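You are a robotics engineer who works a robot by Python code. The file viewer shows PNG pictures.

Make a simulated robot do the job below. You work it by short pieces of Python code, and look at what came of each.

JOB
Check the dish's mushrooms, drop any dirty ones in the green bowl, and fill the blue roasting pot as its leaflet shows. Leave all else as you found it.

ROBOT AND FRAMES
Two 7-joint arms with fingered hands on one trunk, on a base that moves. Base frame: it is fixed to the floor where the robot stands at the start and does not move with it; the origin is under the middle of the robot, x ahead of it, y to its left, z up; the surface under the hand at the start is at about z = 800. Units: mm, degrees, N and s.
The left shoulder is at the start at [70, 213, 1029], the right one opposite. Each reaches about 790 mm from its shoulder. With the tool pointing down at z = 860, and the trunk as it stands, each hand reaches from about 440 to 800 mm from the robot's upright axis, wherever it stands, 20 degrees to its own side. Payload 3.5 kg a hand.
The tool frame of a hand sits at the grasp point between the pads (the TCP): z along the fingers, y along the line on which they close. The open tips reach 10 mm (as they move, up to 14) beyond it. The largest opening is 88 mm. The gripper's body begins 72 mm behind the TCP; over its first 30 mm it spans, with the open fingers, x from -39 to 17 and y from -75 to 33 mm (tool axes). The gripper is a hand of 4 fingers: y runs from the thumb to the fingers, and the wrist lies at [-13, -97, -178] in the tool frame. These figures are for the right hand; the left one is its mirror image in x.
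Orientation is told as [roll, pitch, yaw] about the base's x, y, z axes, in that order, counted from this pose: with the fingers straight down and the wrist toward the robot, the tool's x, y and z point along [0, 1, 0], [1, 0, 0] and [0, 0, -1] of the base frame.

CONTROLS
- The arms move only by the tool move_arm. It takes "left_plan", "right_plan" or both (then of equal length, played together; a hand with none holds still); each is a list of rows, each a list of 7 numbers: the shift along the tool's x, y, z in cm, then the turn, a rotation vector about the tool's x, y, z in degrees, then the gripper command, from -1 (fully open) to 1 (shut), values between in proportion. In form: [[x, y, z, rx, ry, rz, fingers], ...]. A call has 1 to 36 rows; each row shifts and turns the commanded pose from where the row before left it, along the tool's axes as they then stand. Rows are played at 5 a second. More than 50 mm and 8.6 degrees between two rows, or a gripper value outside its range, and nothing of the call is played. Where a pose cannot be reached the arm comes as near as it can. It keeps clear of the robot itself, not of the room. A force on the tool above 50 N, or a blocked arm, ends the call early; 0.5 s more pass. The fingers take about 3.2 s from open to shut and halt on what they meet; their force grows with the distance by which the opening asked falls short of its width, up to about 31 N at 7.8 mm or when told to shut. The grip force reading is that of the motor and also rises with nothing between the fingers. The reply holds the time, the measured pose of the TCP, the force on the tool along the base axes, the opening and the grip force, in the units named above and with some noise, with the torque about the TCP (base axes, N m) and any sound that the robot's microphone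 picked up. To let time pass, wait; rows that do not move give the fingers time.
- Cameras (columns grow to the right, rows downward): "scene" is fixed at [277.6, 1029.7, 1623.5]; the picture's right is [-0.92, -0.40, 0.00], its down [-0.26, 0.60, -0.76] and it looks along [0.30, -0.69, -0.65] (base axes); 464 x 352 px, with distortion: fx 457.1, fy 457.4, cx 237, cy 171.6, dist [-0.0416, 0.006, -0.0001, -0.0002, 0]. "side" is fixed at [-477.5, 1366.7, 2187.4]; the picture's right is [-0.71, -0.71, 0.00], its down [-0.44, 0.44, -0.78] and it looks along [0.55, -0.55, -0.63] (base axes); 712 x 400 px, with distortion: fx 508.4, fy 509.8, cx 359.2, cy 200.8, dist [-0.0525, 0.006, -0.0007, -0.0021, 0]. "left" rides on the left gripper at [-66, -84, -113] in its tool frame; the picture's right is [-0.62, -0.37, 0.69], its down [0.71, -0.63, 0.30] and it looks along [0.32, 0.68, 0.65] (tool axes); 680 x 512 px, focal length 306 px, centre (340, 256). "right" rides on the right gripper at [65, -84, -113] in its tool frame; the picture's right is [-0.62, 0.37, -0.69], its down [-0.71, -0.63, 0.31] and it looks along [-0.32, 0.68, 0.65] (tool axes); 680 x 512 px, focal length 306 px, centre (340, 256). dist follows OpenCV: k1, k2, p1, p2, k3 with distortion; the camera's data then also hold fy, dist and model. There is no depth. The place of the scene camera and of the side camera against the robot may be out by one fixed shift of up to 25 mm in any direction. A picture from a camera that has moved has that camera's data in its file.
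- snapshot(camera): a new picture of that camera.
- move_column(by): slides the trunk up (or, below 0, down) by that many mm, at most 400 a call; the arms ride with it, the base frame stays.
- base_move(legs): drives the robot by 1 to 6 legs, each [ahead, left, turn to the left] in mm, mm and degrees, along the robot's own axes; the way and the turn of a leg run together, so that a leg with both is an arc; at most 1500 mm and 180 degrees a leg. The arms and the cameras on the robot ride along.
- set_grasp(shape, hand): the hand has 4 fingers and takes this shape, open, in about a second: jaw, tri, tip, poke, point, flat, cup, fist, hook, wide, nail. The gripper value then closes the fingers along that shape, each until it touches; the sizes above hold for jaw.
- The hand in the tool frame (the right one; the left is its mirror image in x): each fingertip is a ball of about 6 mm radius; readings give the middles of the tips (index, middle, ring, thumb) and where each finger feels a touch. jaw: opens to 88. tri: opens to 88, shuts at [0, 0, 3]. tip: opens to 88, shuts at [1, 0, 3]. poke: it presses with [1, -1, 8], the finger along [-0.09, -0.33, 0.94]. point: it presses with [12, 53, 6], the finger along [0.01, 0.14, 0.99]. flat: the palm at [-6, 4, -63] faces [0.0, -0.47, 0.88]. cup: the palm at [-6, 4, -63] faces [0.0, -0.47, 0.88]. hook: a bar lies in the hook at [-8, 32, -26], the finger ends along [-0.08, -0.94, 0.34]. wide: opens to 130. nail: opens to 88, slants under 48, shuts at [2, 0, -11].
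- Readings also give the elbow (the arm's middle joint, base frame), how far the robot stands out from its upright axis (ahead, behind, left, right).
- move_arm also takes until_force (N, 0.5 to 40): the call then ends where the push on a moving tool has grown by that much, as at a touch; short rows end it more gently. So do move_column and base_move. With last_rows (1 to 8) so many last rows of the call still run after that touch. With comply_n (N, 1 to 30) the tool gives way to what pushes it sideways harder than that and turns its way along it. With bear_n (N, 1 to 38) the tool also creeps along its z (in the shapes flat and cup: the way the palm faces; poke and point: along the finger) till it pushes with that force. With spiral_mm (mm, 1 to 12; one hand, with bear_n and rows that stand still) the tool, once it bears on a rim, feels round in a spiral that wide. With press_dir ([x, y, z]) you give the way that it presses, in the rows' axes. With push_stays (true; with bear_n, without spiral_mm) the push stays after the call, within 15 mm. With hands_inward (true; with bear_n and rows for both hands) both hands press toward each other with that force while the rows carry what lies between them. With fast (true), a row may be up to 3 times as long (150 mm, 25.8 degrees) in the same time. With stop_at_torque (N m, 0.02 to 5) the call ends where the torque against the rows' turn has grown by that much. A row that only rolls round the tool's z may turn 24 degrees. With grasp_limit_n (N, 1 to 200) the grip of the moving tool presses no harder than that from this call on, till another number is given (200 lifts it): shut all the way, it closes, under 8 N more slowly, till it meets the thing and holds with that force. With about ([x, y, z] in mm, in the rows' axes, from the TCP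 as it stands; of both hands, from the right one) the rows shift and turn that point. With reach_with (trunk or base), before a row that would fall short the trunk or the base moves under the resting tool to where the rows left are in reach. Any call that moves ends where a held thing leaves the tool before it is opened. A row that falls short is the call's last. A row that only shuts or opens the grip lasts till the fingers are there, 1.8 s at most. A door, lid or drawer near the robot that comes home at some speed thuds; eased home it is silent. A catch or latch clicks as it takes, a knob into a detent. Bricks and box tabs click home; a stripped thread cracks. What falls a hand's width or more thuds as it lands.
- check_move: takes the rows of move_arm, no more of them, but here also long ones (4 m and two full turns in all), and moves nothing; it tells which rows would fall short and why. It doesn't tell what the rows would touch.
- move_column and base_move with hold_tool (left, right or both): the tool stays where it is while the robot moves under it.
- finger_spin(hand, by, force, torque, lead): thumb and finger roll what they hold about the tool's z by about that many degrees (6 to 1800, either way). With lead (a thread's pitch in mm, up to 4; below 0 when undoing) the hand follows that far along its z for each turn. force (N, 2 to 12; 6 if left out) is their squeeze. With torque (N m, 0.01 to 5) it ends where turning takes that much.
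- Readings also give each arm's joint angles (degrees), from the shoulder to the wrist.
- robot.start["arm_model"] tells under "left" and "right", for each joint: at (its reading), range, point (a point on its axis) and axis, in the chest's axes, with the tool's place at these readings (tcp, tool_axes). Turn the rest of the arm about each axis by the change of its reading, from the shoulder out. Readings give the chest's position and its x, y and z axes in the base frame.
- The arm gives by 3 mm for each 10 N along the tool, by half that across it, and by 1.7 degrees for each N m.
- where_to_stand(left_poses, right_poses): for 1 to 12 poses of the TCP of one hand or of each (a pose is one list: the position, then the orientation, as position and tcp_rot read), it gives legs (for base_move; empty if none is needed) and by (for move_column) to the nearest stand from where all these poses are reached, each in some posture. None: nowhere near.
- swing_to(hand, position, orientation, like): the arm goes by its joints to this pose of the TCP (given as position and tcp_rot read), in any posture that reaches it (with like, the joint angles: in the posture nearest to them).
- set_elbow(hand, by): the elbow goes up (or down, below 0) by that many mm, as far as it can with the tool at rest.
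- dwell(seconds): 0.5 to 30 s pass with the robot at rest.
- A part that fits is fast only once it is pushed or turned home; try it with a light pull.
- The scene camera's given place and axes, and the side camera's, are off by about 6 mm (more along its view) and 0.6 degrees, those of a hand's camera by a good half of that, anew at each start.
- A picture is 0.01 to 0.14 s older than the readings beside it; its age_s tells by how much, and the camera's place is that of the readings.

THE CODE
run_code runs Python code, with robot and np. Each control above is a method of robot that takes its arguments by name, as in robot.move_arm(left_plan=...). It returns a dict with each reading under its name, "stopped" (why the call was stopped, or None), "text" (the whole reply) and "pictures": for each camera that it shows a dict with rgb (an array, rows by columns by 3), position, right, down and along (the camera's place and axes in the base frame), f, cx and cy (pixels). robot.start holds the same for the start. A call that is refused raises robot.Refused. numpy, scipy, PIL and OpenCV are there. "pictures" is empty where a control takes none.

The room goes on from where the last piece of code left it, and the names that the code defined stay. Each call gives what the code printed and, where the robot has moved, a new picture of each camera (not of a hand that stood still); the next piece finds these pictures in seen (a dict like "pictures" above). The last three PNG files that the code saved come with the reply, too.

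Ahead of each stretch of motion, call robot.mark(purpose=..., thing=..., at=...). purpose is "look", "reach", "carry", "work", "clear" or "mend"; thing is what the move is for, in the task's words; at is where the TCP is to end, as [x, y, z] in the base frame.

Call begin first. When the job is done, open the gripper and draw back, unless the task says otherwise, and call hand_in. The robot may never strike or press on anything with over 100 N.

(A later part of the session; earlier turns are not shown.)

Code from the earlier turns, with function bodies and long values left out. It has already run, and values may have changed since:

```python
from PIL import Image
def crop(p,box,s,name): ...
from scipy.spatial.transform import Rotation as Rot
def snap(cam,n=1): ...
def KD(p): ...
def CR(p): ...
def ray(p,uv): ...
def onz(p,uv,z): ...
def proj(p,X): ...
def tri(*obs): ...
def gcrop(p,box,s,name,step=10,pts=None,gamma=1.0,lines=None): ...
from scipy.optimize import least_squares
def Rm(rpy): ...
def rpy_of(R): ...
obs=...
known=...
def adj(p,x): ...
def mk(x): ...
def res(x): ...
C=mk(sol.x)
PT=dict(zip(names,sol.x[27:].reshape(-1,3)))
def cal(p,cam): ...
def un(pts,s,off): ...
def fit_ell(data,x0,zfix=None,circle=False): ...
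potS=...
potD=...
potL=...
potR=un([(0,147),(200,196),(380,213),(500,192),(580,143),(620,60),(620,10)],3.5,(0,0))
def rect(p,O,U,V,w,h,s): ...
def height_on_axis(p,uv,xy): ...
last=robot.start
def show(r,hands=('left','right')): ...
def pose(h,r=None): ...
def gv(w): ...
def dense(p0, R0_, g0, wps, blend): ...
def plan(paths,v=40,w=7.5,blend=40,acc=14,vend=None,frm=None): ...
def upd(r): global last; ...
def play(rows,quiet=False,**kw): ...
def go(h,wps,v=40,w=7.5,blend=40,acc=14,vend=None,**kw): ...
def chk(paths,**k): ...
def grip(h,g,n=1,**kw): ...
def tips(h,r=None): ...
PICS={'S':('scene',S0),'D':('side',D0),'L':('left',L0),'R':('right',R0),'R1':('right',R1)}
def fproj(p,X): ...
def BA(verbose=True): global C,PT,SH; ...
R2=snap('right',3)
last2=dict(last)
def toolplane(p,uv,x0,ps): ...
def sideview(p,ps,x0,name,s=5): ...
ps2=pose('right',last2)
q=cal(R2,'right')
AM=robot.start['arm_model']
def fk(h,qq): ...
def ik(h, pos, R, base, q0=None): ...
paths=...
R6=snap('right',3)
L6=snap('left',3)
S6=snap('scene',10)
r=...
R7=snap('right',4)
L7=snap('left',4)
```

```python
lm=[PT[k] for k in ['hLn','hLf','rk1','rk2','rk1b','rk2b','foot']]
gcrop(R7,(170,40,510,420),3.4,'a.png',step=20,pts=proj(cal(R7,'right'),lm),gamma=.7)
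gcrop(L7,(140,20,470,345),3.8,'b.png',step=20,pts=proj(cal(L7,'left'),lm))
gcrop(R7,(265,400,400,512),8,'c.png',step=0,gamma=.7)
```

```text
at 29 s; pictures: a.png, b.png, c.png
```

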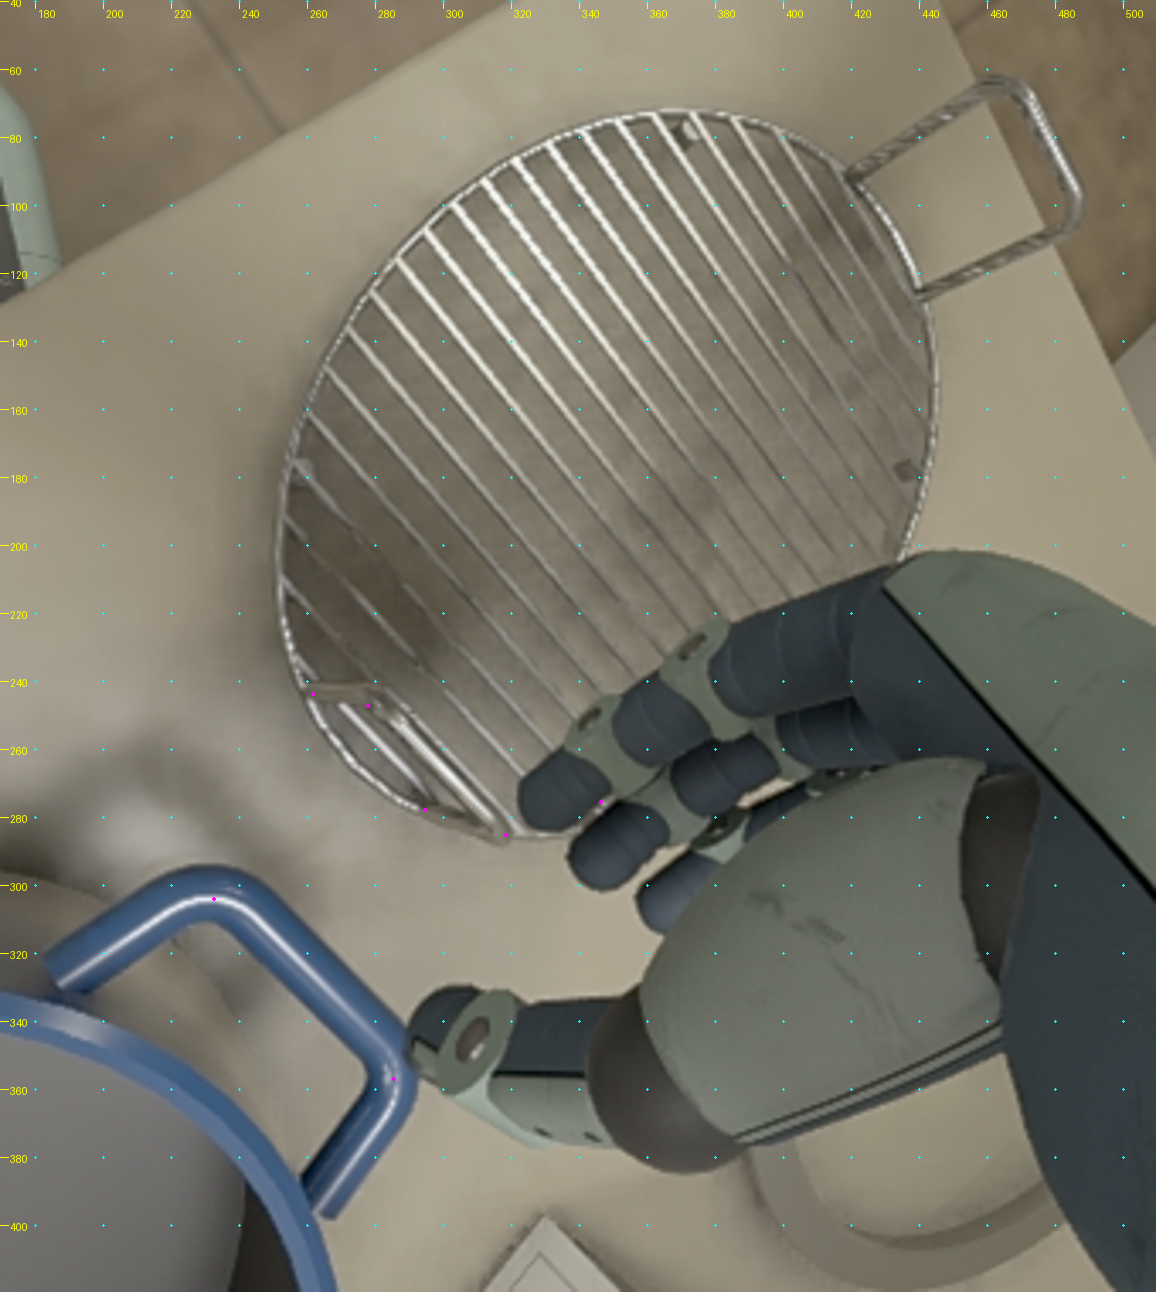

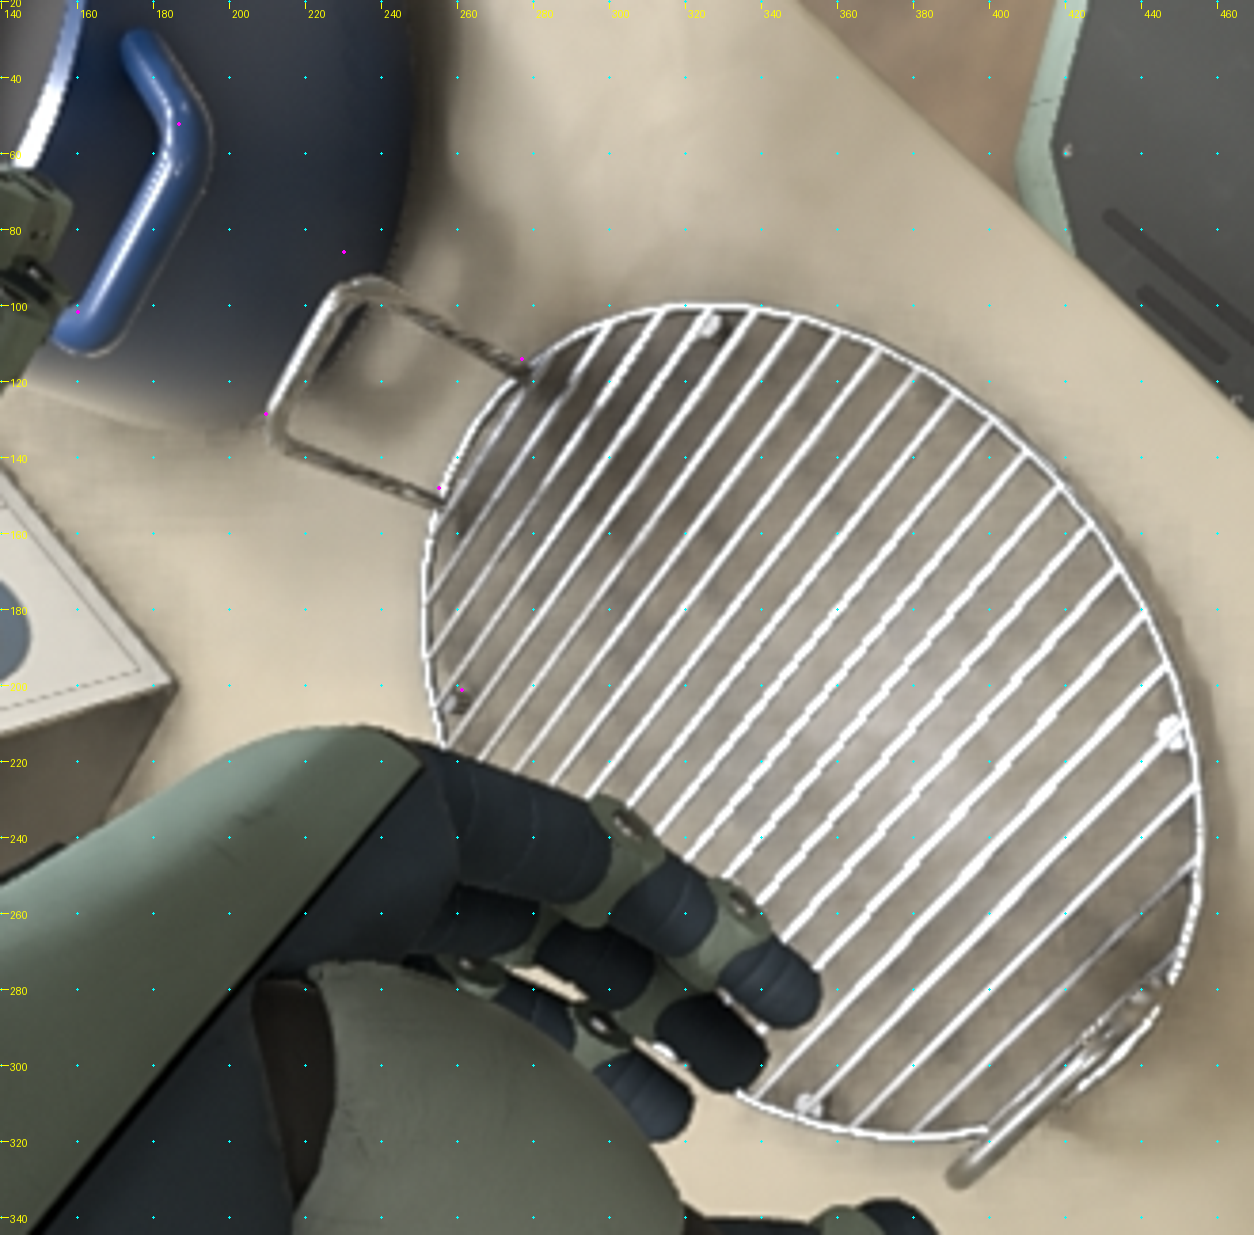

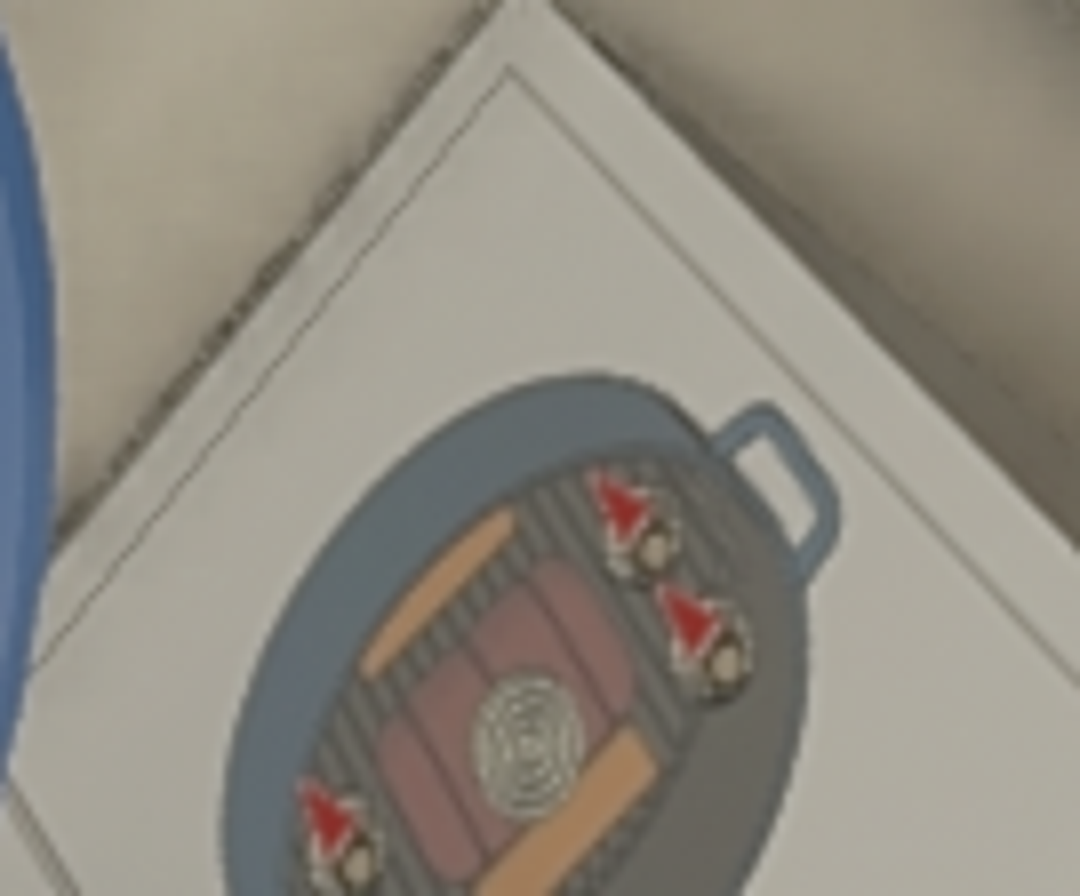

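```python
PICS.update(R7=('right',R7),L7=('left',L7),R6=('right',R6),L6=('left',L6))
def add(pic,d,s=None,off=None):
    for k,uv in d.items(): obs.setdefault(k,{})[pic]=un([uv],s,off)[0] if s else uv
add('R7',dict(hLn=(214,892),hLf=(393,1078),rk2b=(305,692),rk1b=(428,810),rk2=(380,696),rk1=(503,836),rk4b=(849,178),rk3b=(920,296),rk4=(1008,84),rk3=(1072,215),lfBL=(547,1215),fNL=(690,130),fNR=(302,466),fFL=(908,468)),3.4,(170,40))
add('L7',dict(hLn=(186,148),hLf=(84,330),rk2b=(527,376),rk1b=(443,502),rk2=(358,288),rk1=(277,432),rk3=(958,1178),rk4=(1150,990),rk4b=(1168,975),lfBL=(178,686),fNL=(1170,730),fNR=(708,323),fFL=(807,1104)),3.8,(140,20))
add('D',dict(rk3=(395,617),rk4=(450,655),rk3b=(402,690),rk4b=(456,735)),6,(190,180))
add('L6',dict(M4=(218,146),M5=(189,117),M6=(162,81),M1=(191,188.5),red=(20,261)))
add('R6',dict(M4=(297,315),M5=(250,369.5),M6=(179,437),lfBR=(444.5,430.5)))
for i,uv in enumerate(un([(790,995),(735,1058),(662,1108)],3.8,(140,20))): known['lt%d'%i]=(tips('left')[i],{'L7':uv})
BA()
potR7=un([(0,1006),(100,1030),(200,1090),(270,1180),(318,1288)],3.4,(170,40))+[(100,332),(50,339),(5,351),(266,460),(260,505)]
print('pot',fit_ell([(C['S'],potS),(C['D'],potD),(C['L'],potL),(C['R'],potR),(C['R7'],potR7),(C['L6'],[(348,392),(375,436),(395,480),(404,508)])],[623,320,910,150,100,0]))
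rkR=un([(278,560),(290,460),(327,365),(397,257),(484,178),(580,128),(690,111),(775,128),(890,225),(936,380),(925,480),(905,550),(290,650),(350,762)],3.4,(170,40))
rkL=un([(425,600),(432,530),(480,422),(610,322),(720,305),(840,330),(955,392),(1060,484),(1145,612),(1197,790),(1195,900),(980,1131),(900,1137),(760,1103),(440,730)],3.8,(140,20))
print('rack',*fit_ell([(C['R7'],rkR),(C['L7'],rkL)],[610,680,812,135,90,0]))
```

```text
cost 75.73602251249977 {'scene': [0.27, 0.52, 1.75, -0.42, -0.24, 0.09], 'side': [-1.47, -0.42, -1.11, -0.03, 0.03, 0.11], 'left': [-0.1, -2.98, -6.13, 0.03, -0.06, 0.05], 'right': [-0.03, 0.96, -0.66, -0.17, 0.26, -0.24]} [12.2 14.1 -2.5]
[[-0.03, 0.48, 0.16, -0.22, 0.02, -0.02], [0.31, 1.04, -0.25, -0.12, 0.05, 0.01], [-1.17, -0.58, 0.15, 0.09, -0.05, -0.01], [-0.13, 0.58, -0.04, -0.04, 0.01, -0.05], [0.04, -0.06, -0.14, 0.08, -0.03, 0.05], [0.17, 0.46, -0.02, -0.08, 0.02, 0.01], [0.06, 0.06, -0.14, -0.0, 0.01, -0.02]]
M1 [572.7  32.2 840. ] 1.8
M2 [580.8 -36.7 840.5] 0.5
M4 [504.4  31.2 840.5] 0.7
M5 [510.  -30.  840.7] 1.0
M6 [ 506.9 -101.2  839.8] 0.4
lfBR [790.   69.4 803.7] 0.4
lfTL [ 916.4  496.4 1064.5] 0.2
lfBL [765.7 490.3 805.9] 0.9
hRn [595.8 142.7 897. ] 0.3
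hRf [649.  143.4 895. ] 0.7
hLn [595.3 495.5 898.3] 0.4
hLf [649.8 494.1 898.3] 0.7
onion [ 762.  -619.9  814.9] 0.0
board [ 801.  -410.4  808.2] 0.0
red [789.7 -53.8 924.7] 2.5
knob [855.4 694.6 858.7] 0.2
rk1 [635.  548.  880.5] 0.5
rk2 [591.  547.3 882.9] 1.0
rk1b [636.7 547.9 813.6] 0.6
rk2b [589.5 545.3 812.4] 1.1
foot [678.9 592.1 804. ] 0.2
M3 [ 574.9 -102.3  837.2] 0.6
rk4b [577.2 800.9 810.7] 1.7
rk3b [626.5 804.  810.4] 0.1
rk4 [571.1 799.4 882.4] 10.8
rk3 [624.3 802.5 877.9] 1.4
fNL [534.8 756.5 809.7] 0.1
fNR [541.9 585.5 812.8] 0.2
fFL [672.9 762.7 809.1] 1.6
pot (array([621.5, 320.4, 913. , 148.7, 107.5,   0.2]), array([-0.4,  1.4,  1.6, -0.2, -1.2, -2.4, -1.7, -1.9,  0.2,  1.1,  2.1,  2.8,  4. ,  2.3,  1.2,  0.5,  0.1, -1.3, -1.8, -3.3, -3.8, -1.6, -1.6, -3.6, -1.3,
        0.8, -0.2,  2.2,  1.7,  1.2, -0.4, -2.5,  1.8,  2.3,  2.9,  2.5, -0.6, -1.1, -2. , -1.8, -0.7, -3.8, -3.1, -1.2,  2.3,  2.3,  2.1,  1.5,  1.6,  1.7,
        1.1,  1.2,  2.2,  1.7,  0.1,  0.4,  0.7,  0.3, -0.5,  0.2,  1.3, -1.6, -2.3, -2.5, -2.7]))
rack [607.7 673.8 812.5 132.9  96.9   2.7] [-0.4 -0.3 -0.8 -0.3 -0.   0.4  0.3  0.1 -0.8 -0.3 -0.8 -0.  -0.4  0.1 -0.3  0.3 -0.1  0.6  0.9  0.4 -0.1  0.1 -0.2 -0.3  0.2  0.6  0.6  0.3  0. ]
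at 29 s; pictures: none, as the robot has not moved
```

```python
del obs['rk4']['L7']
bR=height_on_axis(C['L7'],un([(306,355)],3.8,(140,20))[0],(613.3,547));bL=height_on_axis(C['R7'],un([(1048,140)],3.4,(170,40))[0],(601.7,802));print(bR,bL)
bR=np.array([613.3,547,bR[2]]);bL=np.array([601.7,802,bL[2]])
oR=[0,30,92.7];oL=[0,30,-87.3]
tR=bR-Rm(oR)@[-8,0,1.0];tL=bL-Rm(oL)@[8,0,1.0];print(tR,tL)
paths={'right':[(tR+[0,0,40],oR,gv(26)),(tR,oR,gv(24))],'left':[(tL+[0,0,40],oL,gv(26)),(tL,oL,gv(24))]}
chk(paths,vend=5)
assert abs(bR[2]-882)<4 and abs(bL[2]-882)<4
robot.mark(purpose='reach',thing='rack handles',at=[float(x) for x in tR])
r=play(plan(paths,v=25,vend=5))
R8=snap('right',3);L8=snap('left',3)
def bar(c): return [c+np.array([np.cos(.047),np.sin(.047),0])*t for t in np.linspace(-20,20,9)]
gcrop(R8,(230,220,420,400),5,'a.png',step=20,pts=proj(cal(R8,'right'),bar(bR)),gamma=.7)
gcrop(L8,(260,220,450,400),5,'b.png',step=20,pts=proj(cal(L8,'left'),bar(bL)))
```

```text
[612.8 546.8 884.1] [600.5 802.2 881.7]
[605.3 547.1 885. ] [593.7 801.1 882.5]
7 rows: every row is in reach
left fingertips at the last pose, as now bent (base frame): [[590.0, 785.0, 870.0], [604.0, 785.0, 870.0], [618.0, 784.0, 872.0], [593.0, 821.0, 892.0]]
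right fingertips at the last pose, as now bent (base frame): [[600.0, 564.0, 872.0], [614.0, 564.0, 872.0], [627.0, 567.0, 874.0], [606.0, 527.0, 895.0]]
rows 7
t 30.4 stopped: None base [151.8, 491.5, -0.0] chest [156.0, 492.9, 1029.0]
right position=[606.2, 548.3, 885.8] tcp_rot=[-0.2, 29.8, 92.7] ft_force=[0.9, -0.2, 0.2] torque=[0.01, 0.01, 0.05] width=22.8 grasp_force=0.0 q [135.4, -13.1, 46.1, 80.0, 28.4, -50.3, -74.5]
left position=[594.9, 801.8, 882.1] tcp_rot=[0.2, 30.0, -86.8] ft_force=[0.2, 0.5, -0.4] torque=[0.0, 0.0, -0.01] width=23.8 grasp_force=0.1 q [137.0, -14.9, -47.9, 102.7, -62.1, -36.3, -75.0]
   left joints allow a turn about the tool's z of [100.0, -10.0]
   right joints allow a turn about the tool's z of [40.0, -20.0]
at 30 s; pictures: scene, right, left, side, a.png, b.png
```

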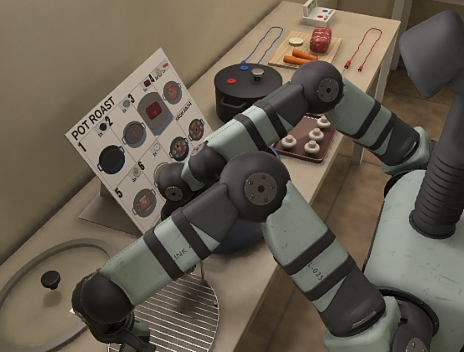

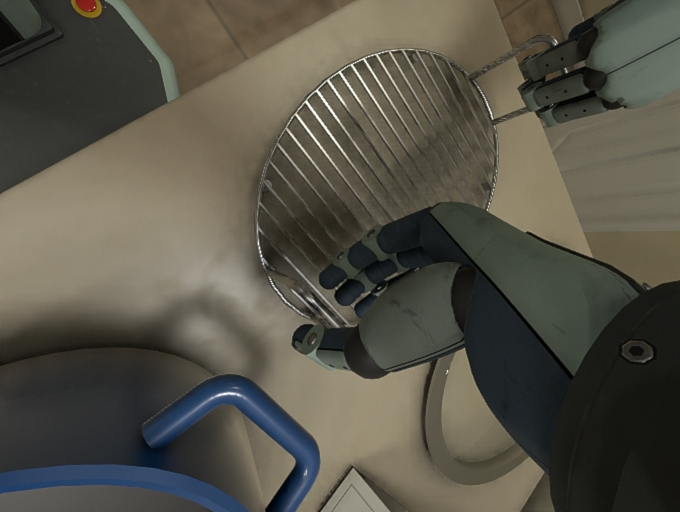

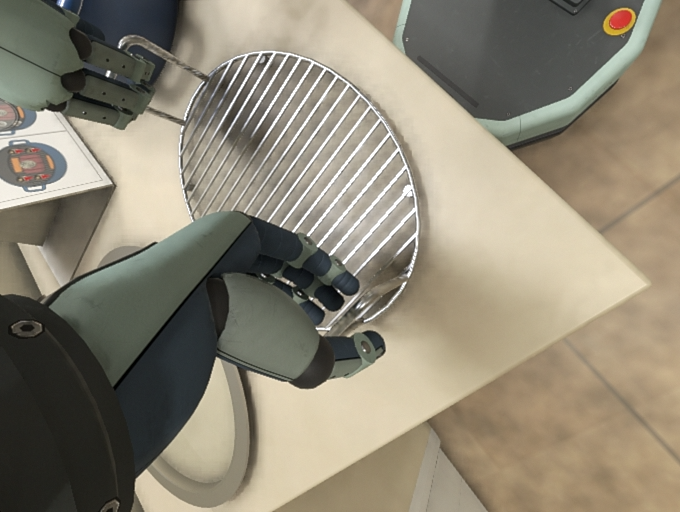

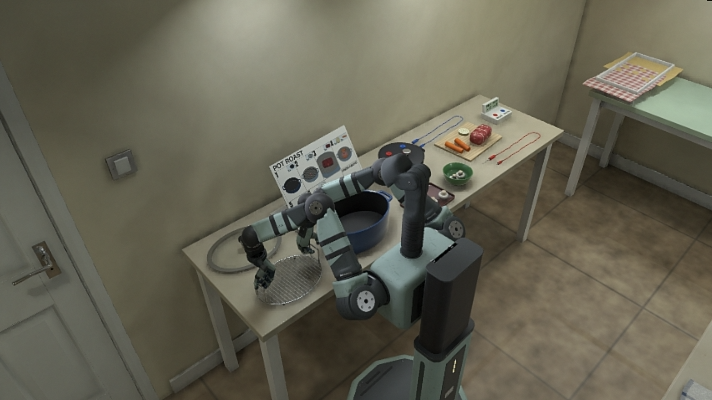

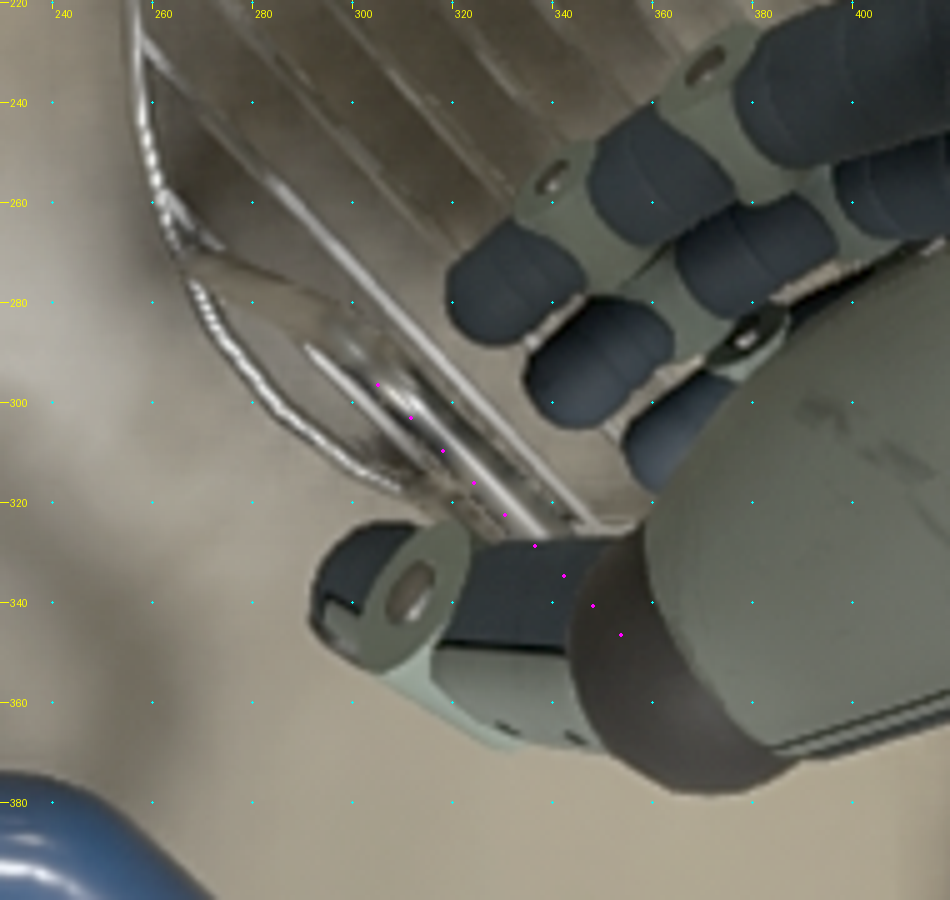

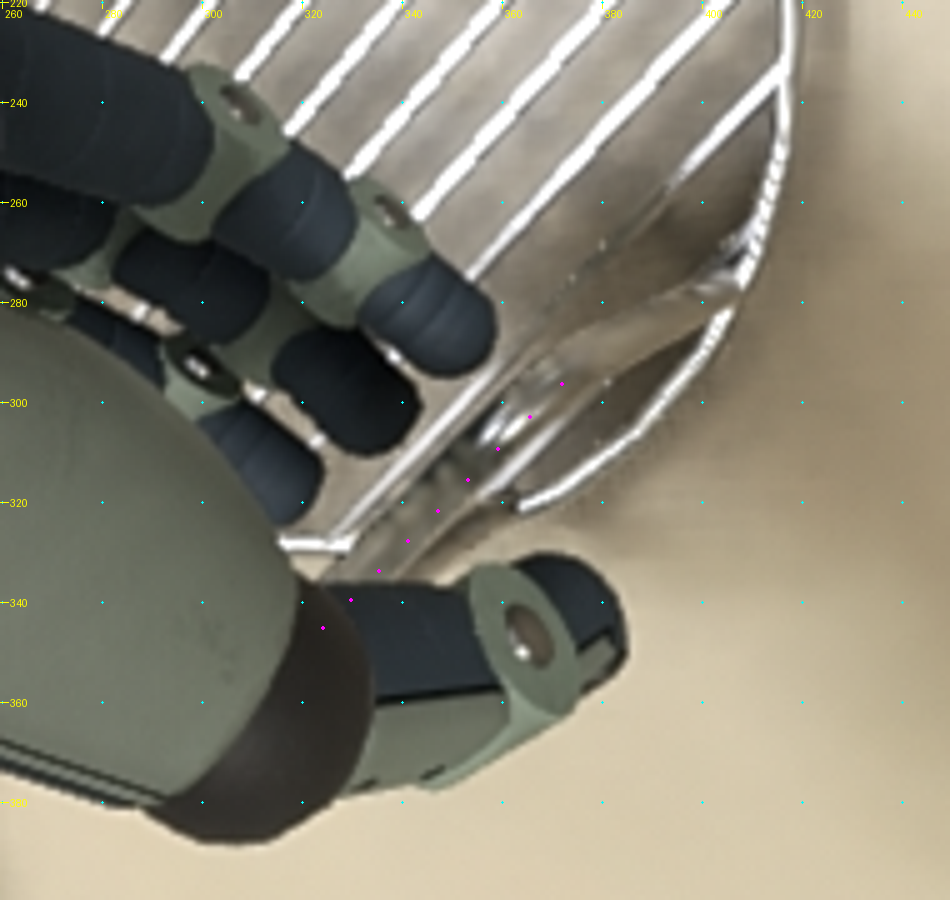

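```python
gcrop(R8,(460,10,600,140),7,'a.png',step=10,pts=proj(cal(R8,'right'),bar(bL)+list(tips('left'))),gamma=.7)
gcrop(L8,(70,15,210,145),7,'b.png',step=10,pts=proj(cal(L8,'left'),bar(bR)+list(tips('right'))))
```

```text
at 30 s; pictures: a.png, b.png
```

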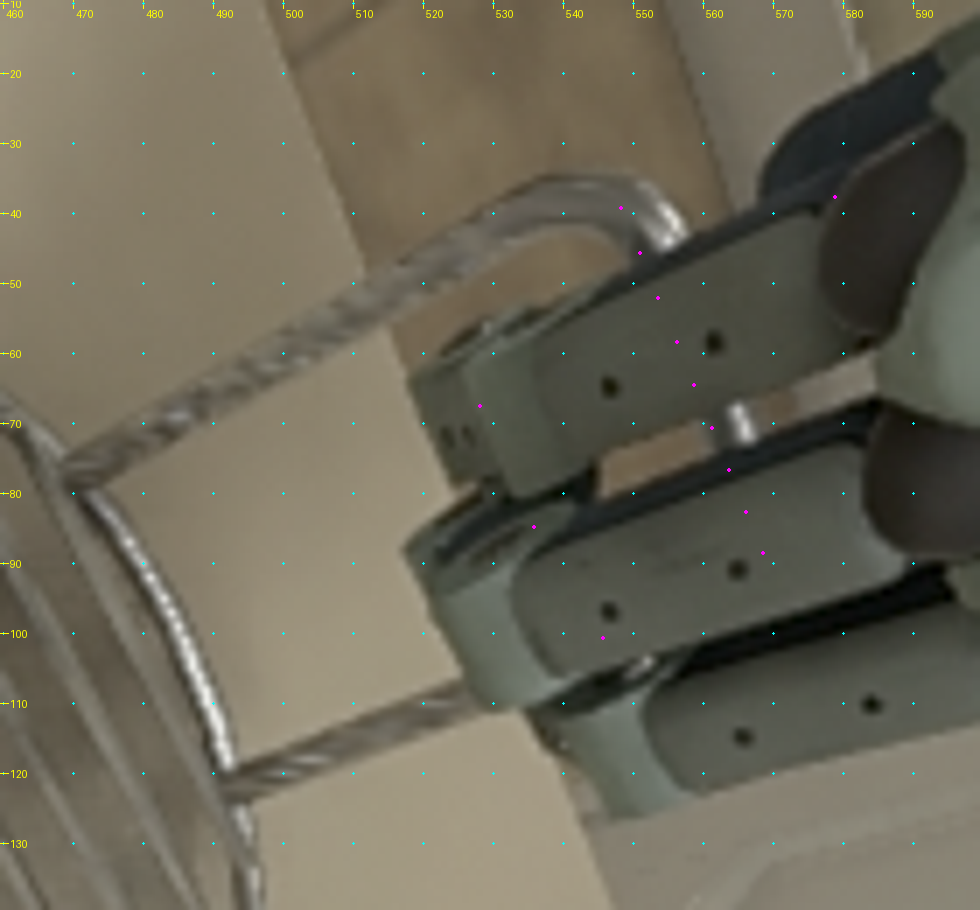

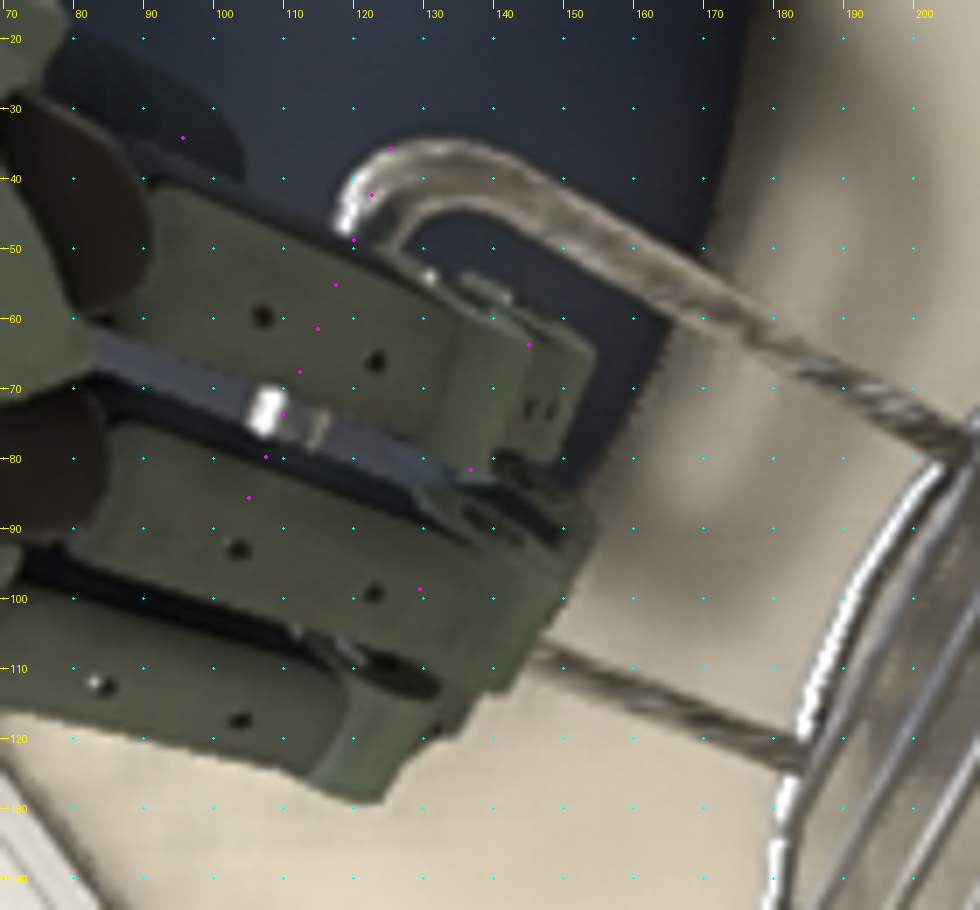

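```python
r=play({'right':[[0,0,0.03,0,0,0,gv(18)],[0,0,0,0,0,0,1],[0,0,0,0,0,0,1]],'left':[[0,0,-0.1,0,0,0,gv(18)],[0,0,0,0,0,0,1],[0,0,0,0,0,0,1]]},grasp_limit_n=16)
print(r['right_fingertips'],r['left_fingertips'])
RC=np.array([607.7,674.2,0]);POT=np.array([622,319.5,0])
G0={h:pose(h) for h in('left','right')}
def rackpose(h,c,dz,dyaw):
    Rz=Rot.from_euler('z',dyaw,degrees=True).as_matrix();p,R=G0[h];return (Rz@(p-RC)+c+[0,0,dz],Rz@R)
paths={h:[rackpose(h,RC+[0,0,0],135,0),rackpose(h,POT,135,-2.7)] for h in G0}
chk(paths,v=30,blend=20,acc=8)
```

```text
rows 3
t 32.9 stopped: None base [151.7, 491.5, -0.0] chest [156.2, 492.6, 1028.0]
right position=[606.2, 546.5, 887.0] tcp_rot=[-0.1, 30.2, 92.6] ft_force=[-0.7, -0.6, 4.1] torque=[-0.01, 0.03, 0.01] width=1.6 grasp_force=5.0 q [135.5, -13.3, 45.9, 79.8, 28.5, -50.7, -74.6]
left position=[593.1, 802.1, 884.5] tcp_rot=[0.4, 30.1, -86.8] ft_force=[0.0, 2.5, 0.8] torque=[-0.05, 0.0, -0.01] width=0.4 grasp_force=16.0 q [137.1, -14.9, -48.0, 102.7, -62.2, -36.5, -74.9]
   left_mean force [-0.06, 1.05, 0.58]
   left_touch [[-7.2, 2.9, -9.5], None, [27.1, 4.2, -4.0], None]
   right_mean force [-0.31, 0.13, 3.86]
   left joints allow a turn about the tool's z of [100.0, -10.0]
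   right joints allow a turn about the tool's z of [40.0, -20.0]
[[5.2, 3.5, 1.7], [-9.0, 4.0, 2.3], [-23.5, 2.9, -1.7], [-0.6, -1.9, -0.1]] [[-4.1, 0.8, 2.1], [8.9, 2.7, 0.4], [21.5, 4.0, -1.2], [2.7, -3.0, 1.2]]
20 rows: every row is in reach
left fingertips at the last pose, as now bent (base frame): [[608.0, 447.0, 1016.0], [622.0, 444.0, 1016.0], [635.0, 443.0, 1017.0], [615.0, 450.0, 1019.0]]
right fingertips at the last pose, as now bent (base frame): [[609.0, 194.0, 1016.0], [623.0, 195.0, 1016.0], [637.0, 195.0, 1019.0], [615.0, 191.0, 1020.0]]
at 33 s; pictures: scene, right, left, side
```

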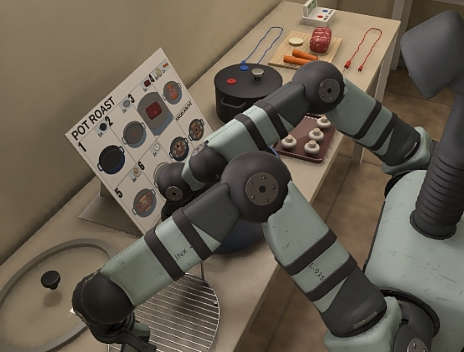

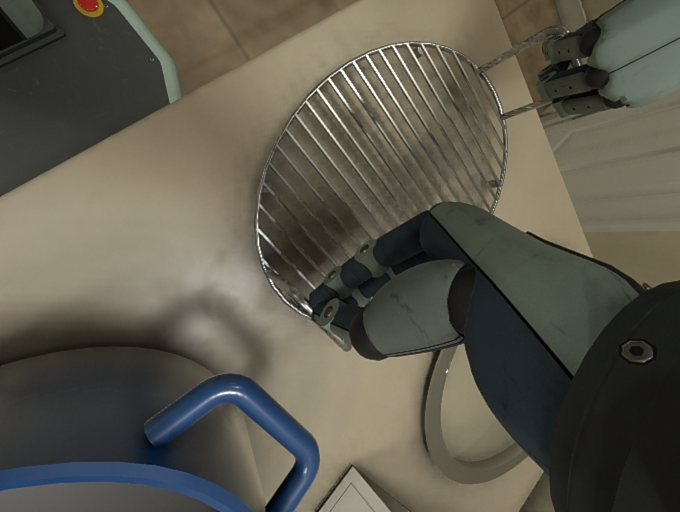

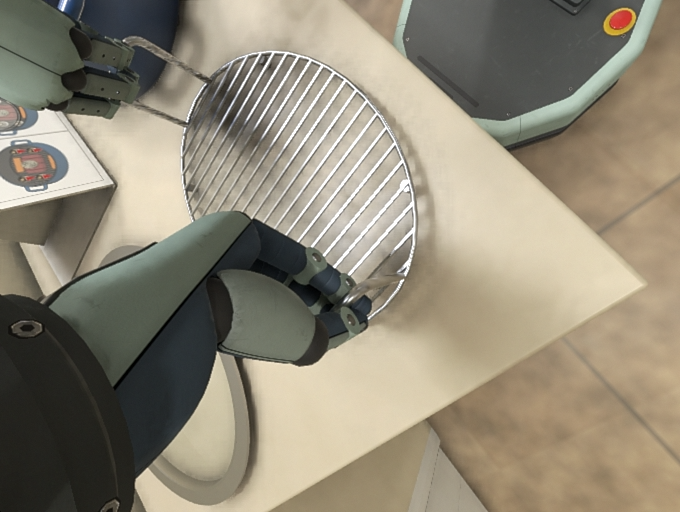

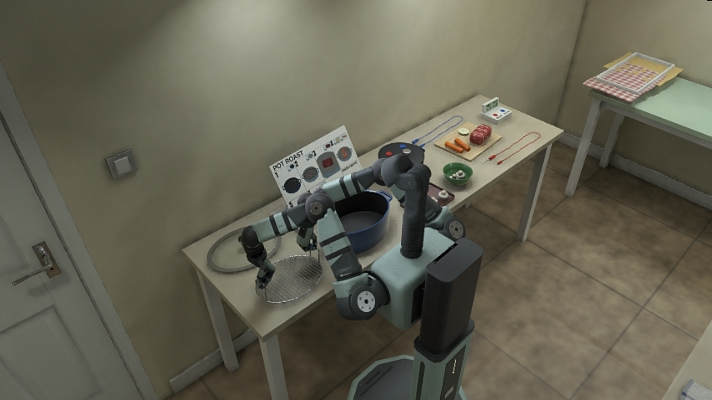

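```python
R9=snap('right',3);L9=snap('left',3)
gcrop(R9,(230,220,420,400),5,'a.png',step=20,pts=proj(cal(R9,'right'),bar(bR)),gamma=.7)
gcrop(L9,(260,220,450,400),5,'b.png',step=20,pts=proj(cal(L9,'left'),bar(bL)))
gcrop(L9,(70,15,210,145),7,'c.png',step=10,pts=proj(cal(L9,'left'),bar(bR)+list(tips('right'))))
```

```text
at 33 s; pictures: a.png, b.png, c.png
```

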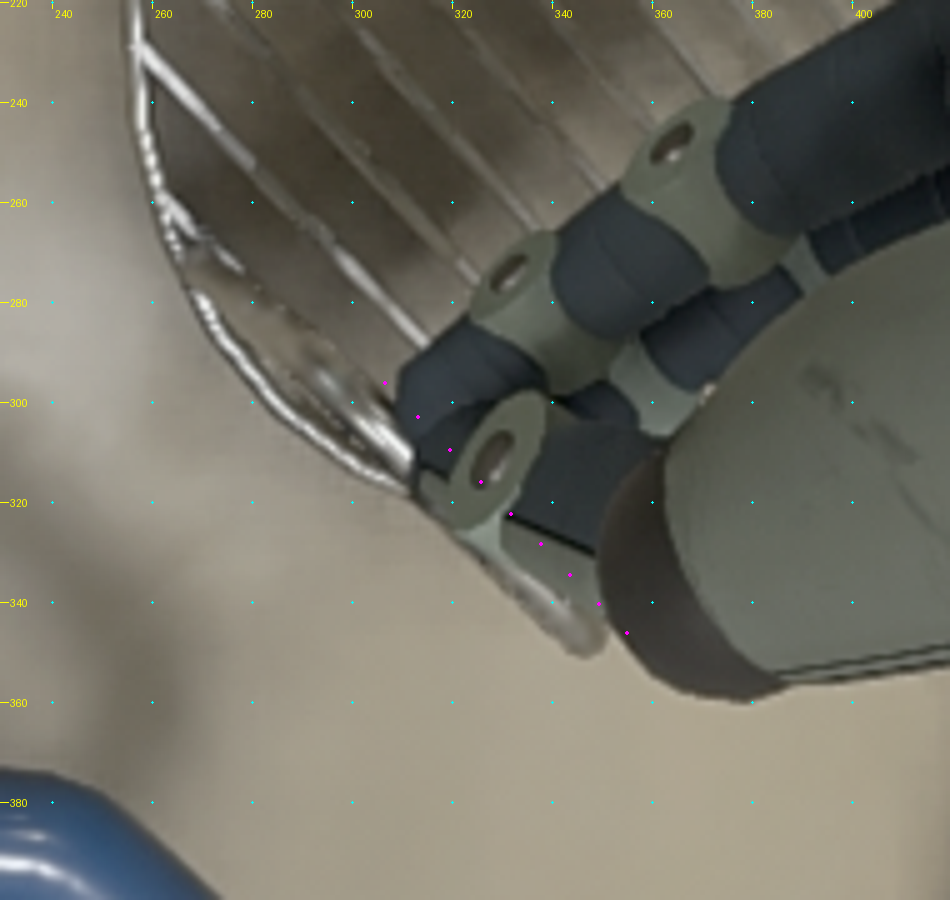

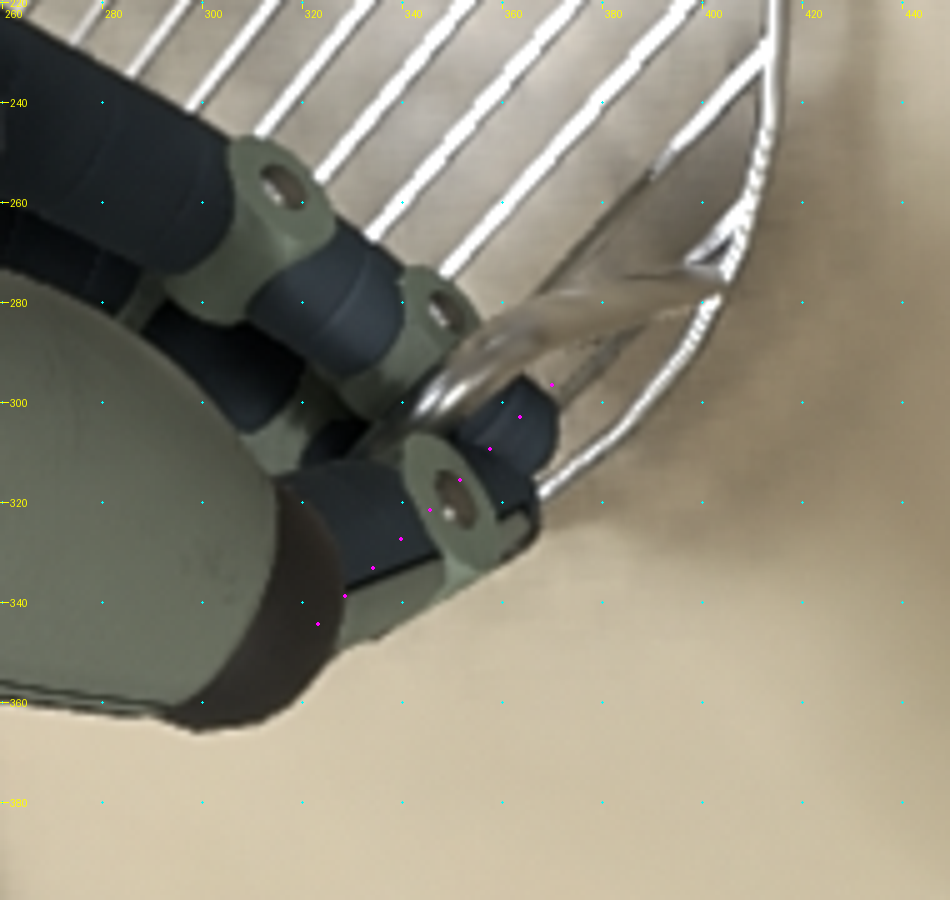

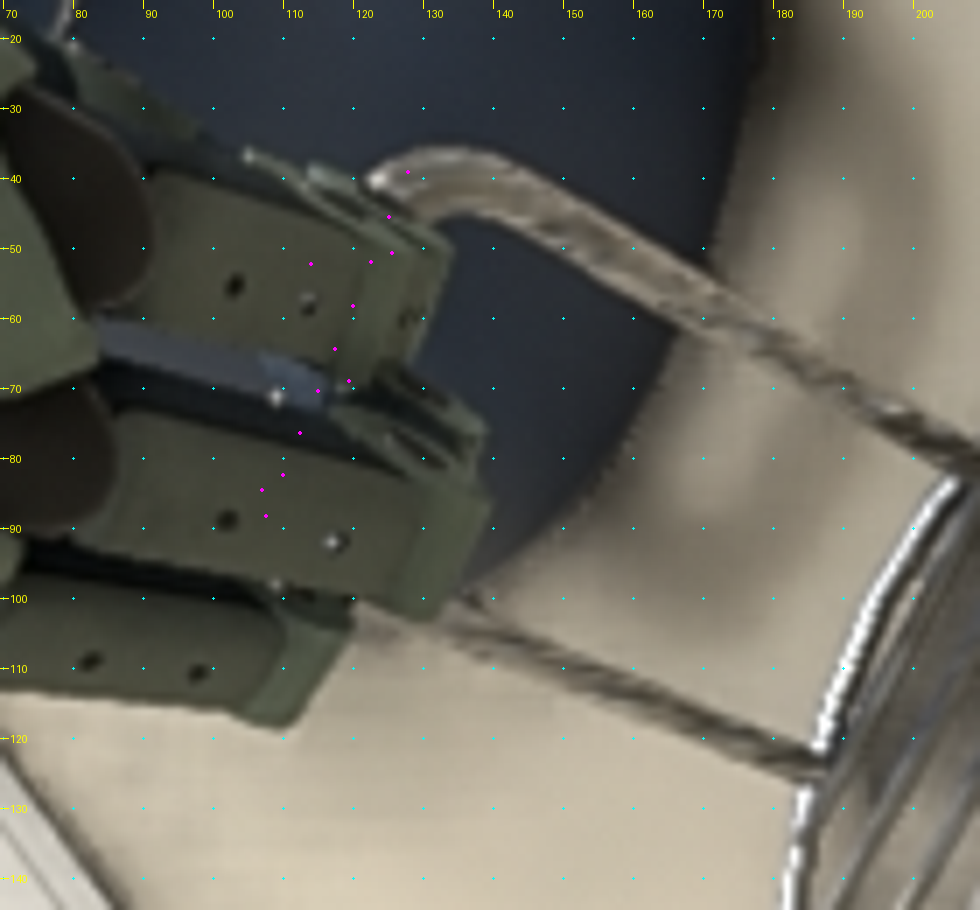

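```python
b1=onz(cal(R9,'right'),un([(385,440)],5,(230,220))[0],883);b2=onz(cal(R9,'right'),un([(575,622)],5,(230,220))[0],882);print(b1,b2)
bR2=np.array([613.3,(b1[1]+b2[1])/2,883]);p,R=pose('right');print(R.T@(bR2-p))
tR=bR2-Rm(oR)@[-8,0,-7];print(tR)
robot.mark(purpose='mend',thing='rack handle',at=[float(x) for x in tR])
r=grip('right',gv(22),1)
r=go('right',[(tR,oR,gv(22))],v=10,acc=8)
R10=snap('right',3);gcrop(R10,(230,220,420,400),5,'a.png',step=20,pts=proj(cal(R10,'right'),bar(bR2)),gamma=.7)
```

```text
[598.1 542.5 883. ] [629.  544.8 882. ]
[-7.  -0.7  5.1]
[605.5 539.8 876.9]
rows 1
t 34.8 stopped: None base [151.8, 491.4, -0.0] chest [155.8, 492.3, 1029.1]
right position=[606.7, 547.2, 887.8] tcp_rot=[0.1, 29.9, 92.7] ft_force=[-0.4, 0.0, -0.3] torque=[0.0, -0.03, 0.0] width=21.0 grasp_force=0.1 q [135.6, -13.2, 45.8, 79.7, 28.4, -50.9, -74.7]
   left_mean force [-0.02, 0.71, 0.34]
   left_touch [[-6.6, 4.3, -9.2], None, [26.7, 4.8, -4.5], None]
   right_mean force [0.24, -0.21, 0.31]
   right joints allow a turn about the tool's z of [40.0, -20.0]
rows 3
t 35.6 stopped: None base [151.8, 491.5, -0.0] chest [155.8, 492.3, 1029.1]
right position=[605.0, 538.1, 875.1] tcp_rot=[0.1, 29.9, 92.7] ft_force=[0.8, 0.6, 0.0] torque=[0.01, 0.0, 0.01] width=20.7 grasp_force=0.0 q [134.9, -12.0, 45.5, 82.7, 27.9, -47.9, -74.6]
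   left_touch [[-8.9, 4.2, -9.4], None, [27.0, 4.8, -3.5], None]
   right joints allow a turn about the tool's z of [40.0, -20.0]
at 36 s; pictures: scene, right, side, a.png
```

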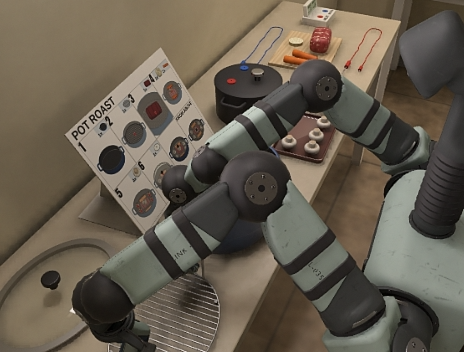

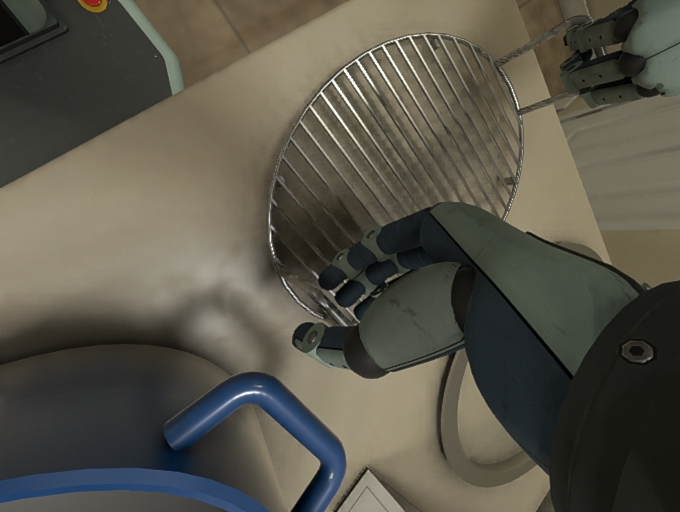

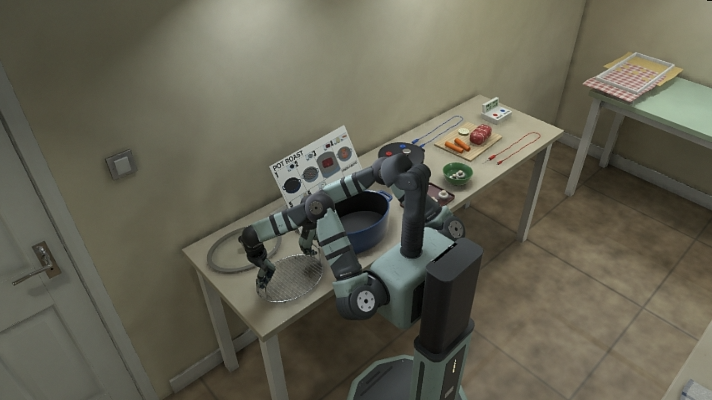

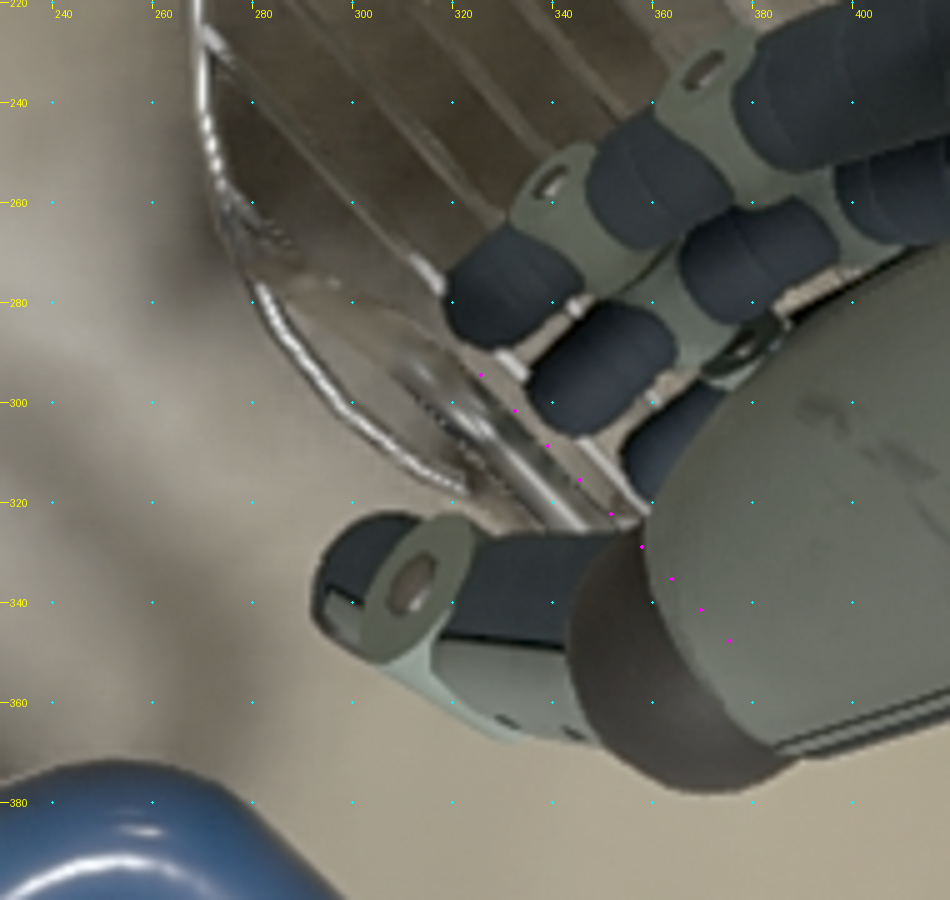

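```python
r=grip('right',1,2,grasp_limit_n=16);show(r,['left'])
print(r['right_fingertips'],r['left_fingertips'])
R11=snap('right',3);L11=snap('left',3)
gcrop(R11,(250,0,620,380),3.2,'a.png',step=20,gamma=.7)
gcrop(L11,(70,0,440,380),3.2,'b.png',step=20)
```

```text
rows 2
t 37.5 stopped: None base [151.8, 491.5, -0.0] chest [155.9, 492.4, 1029.1]
right position=[605.1, 537.7, 874.8] tcp_rot=[0.1, 29.9, 92.7] ft_force=[0.2, -2.5, -0.5] torque=[0.06, -0.03, -0.04] width=0.0 grasp_force=13.1 q [134.9, -11.9, 45.4, 82.8, 27.9, -47.9, -74.6]
   left_mean force [-0.16, 0.55, 0.0]
   left_touch [[-7.8, 3.6, -10.7], None, [27.0, 5.0, -4.2], None]
   right_mean force [0.11, -0.5, 0.12]
   right_touch [[10.3, 2.3, 0.4], None, [-25.7, 1.0, -2.7], [1.8, -5.3, -6.0]]
   right joints allow a turn about the tool's z of [40.0, -20.0]
t 37.5 stopped: None base [151.8, 491.5, -0.0] chest [155.9, 492.4, 1029.1]
left position=[594.1, 802.2, 882.2] tcp_rot=[0.2, 29.9, -87.0] ft_force=[-0.5, 2.5, 0.3] torque=[-0.05, 0.03, -0.02] width=0.1 grasp_force=17.0 q [137.1, -15.0, -47.9, 102.8, -62.2, -36.4, -74.9]
   left_mean force [-0.16, 0.55, 0.0]
   left_touch [[-7.8, 3.6, -10.7], None, [27.0, 5.0, -4.2], None]
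   right_mean force [0.11, -0.5, 0.12]
   right_touch [[10.3, 2.3, 0.4], None, [-25.7, 1.0, -2.7], [1.8, -5.3, -6.0]]
   right joints allow a turn about the tool's z of [40.0, -20.0]
[[8.1, -0.6, 3.2], [-9.6, 1.2, 1.2], [-22.6, 0.9, -0.6], [1.6, -5.2, 1.9]] [[-5.0, 1.1, 2.1], [9.9, 3.7, 0.7], [23.1, 3.4, 0.9], [1.9, -1.7, 0.9]]
at 38 s; pictures: scene, right, side, a.png, b.png
```

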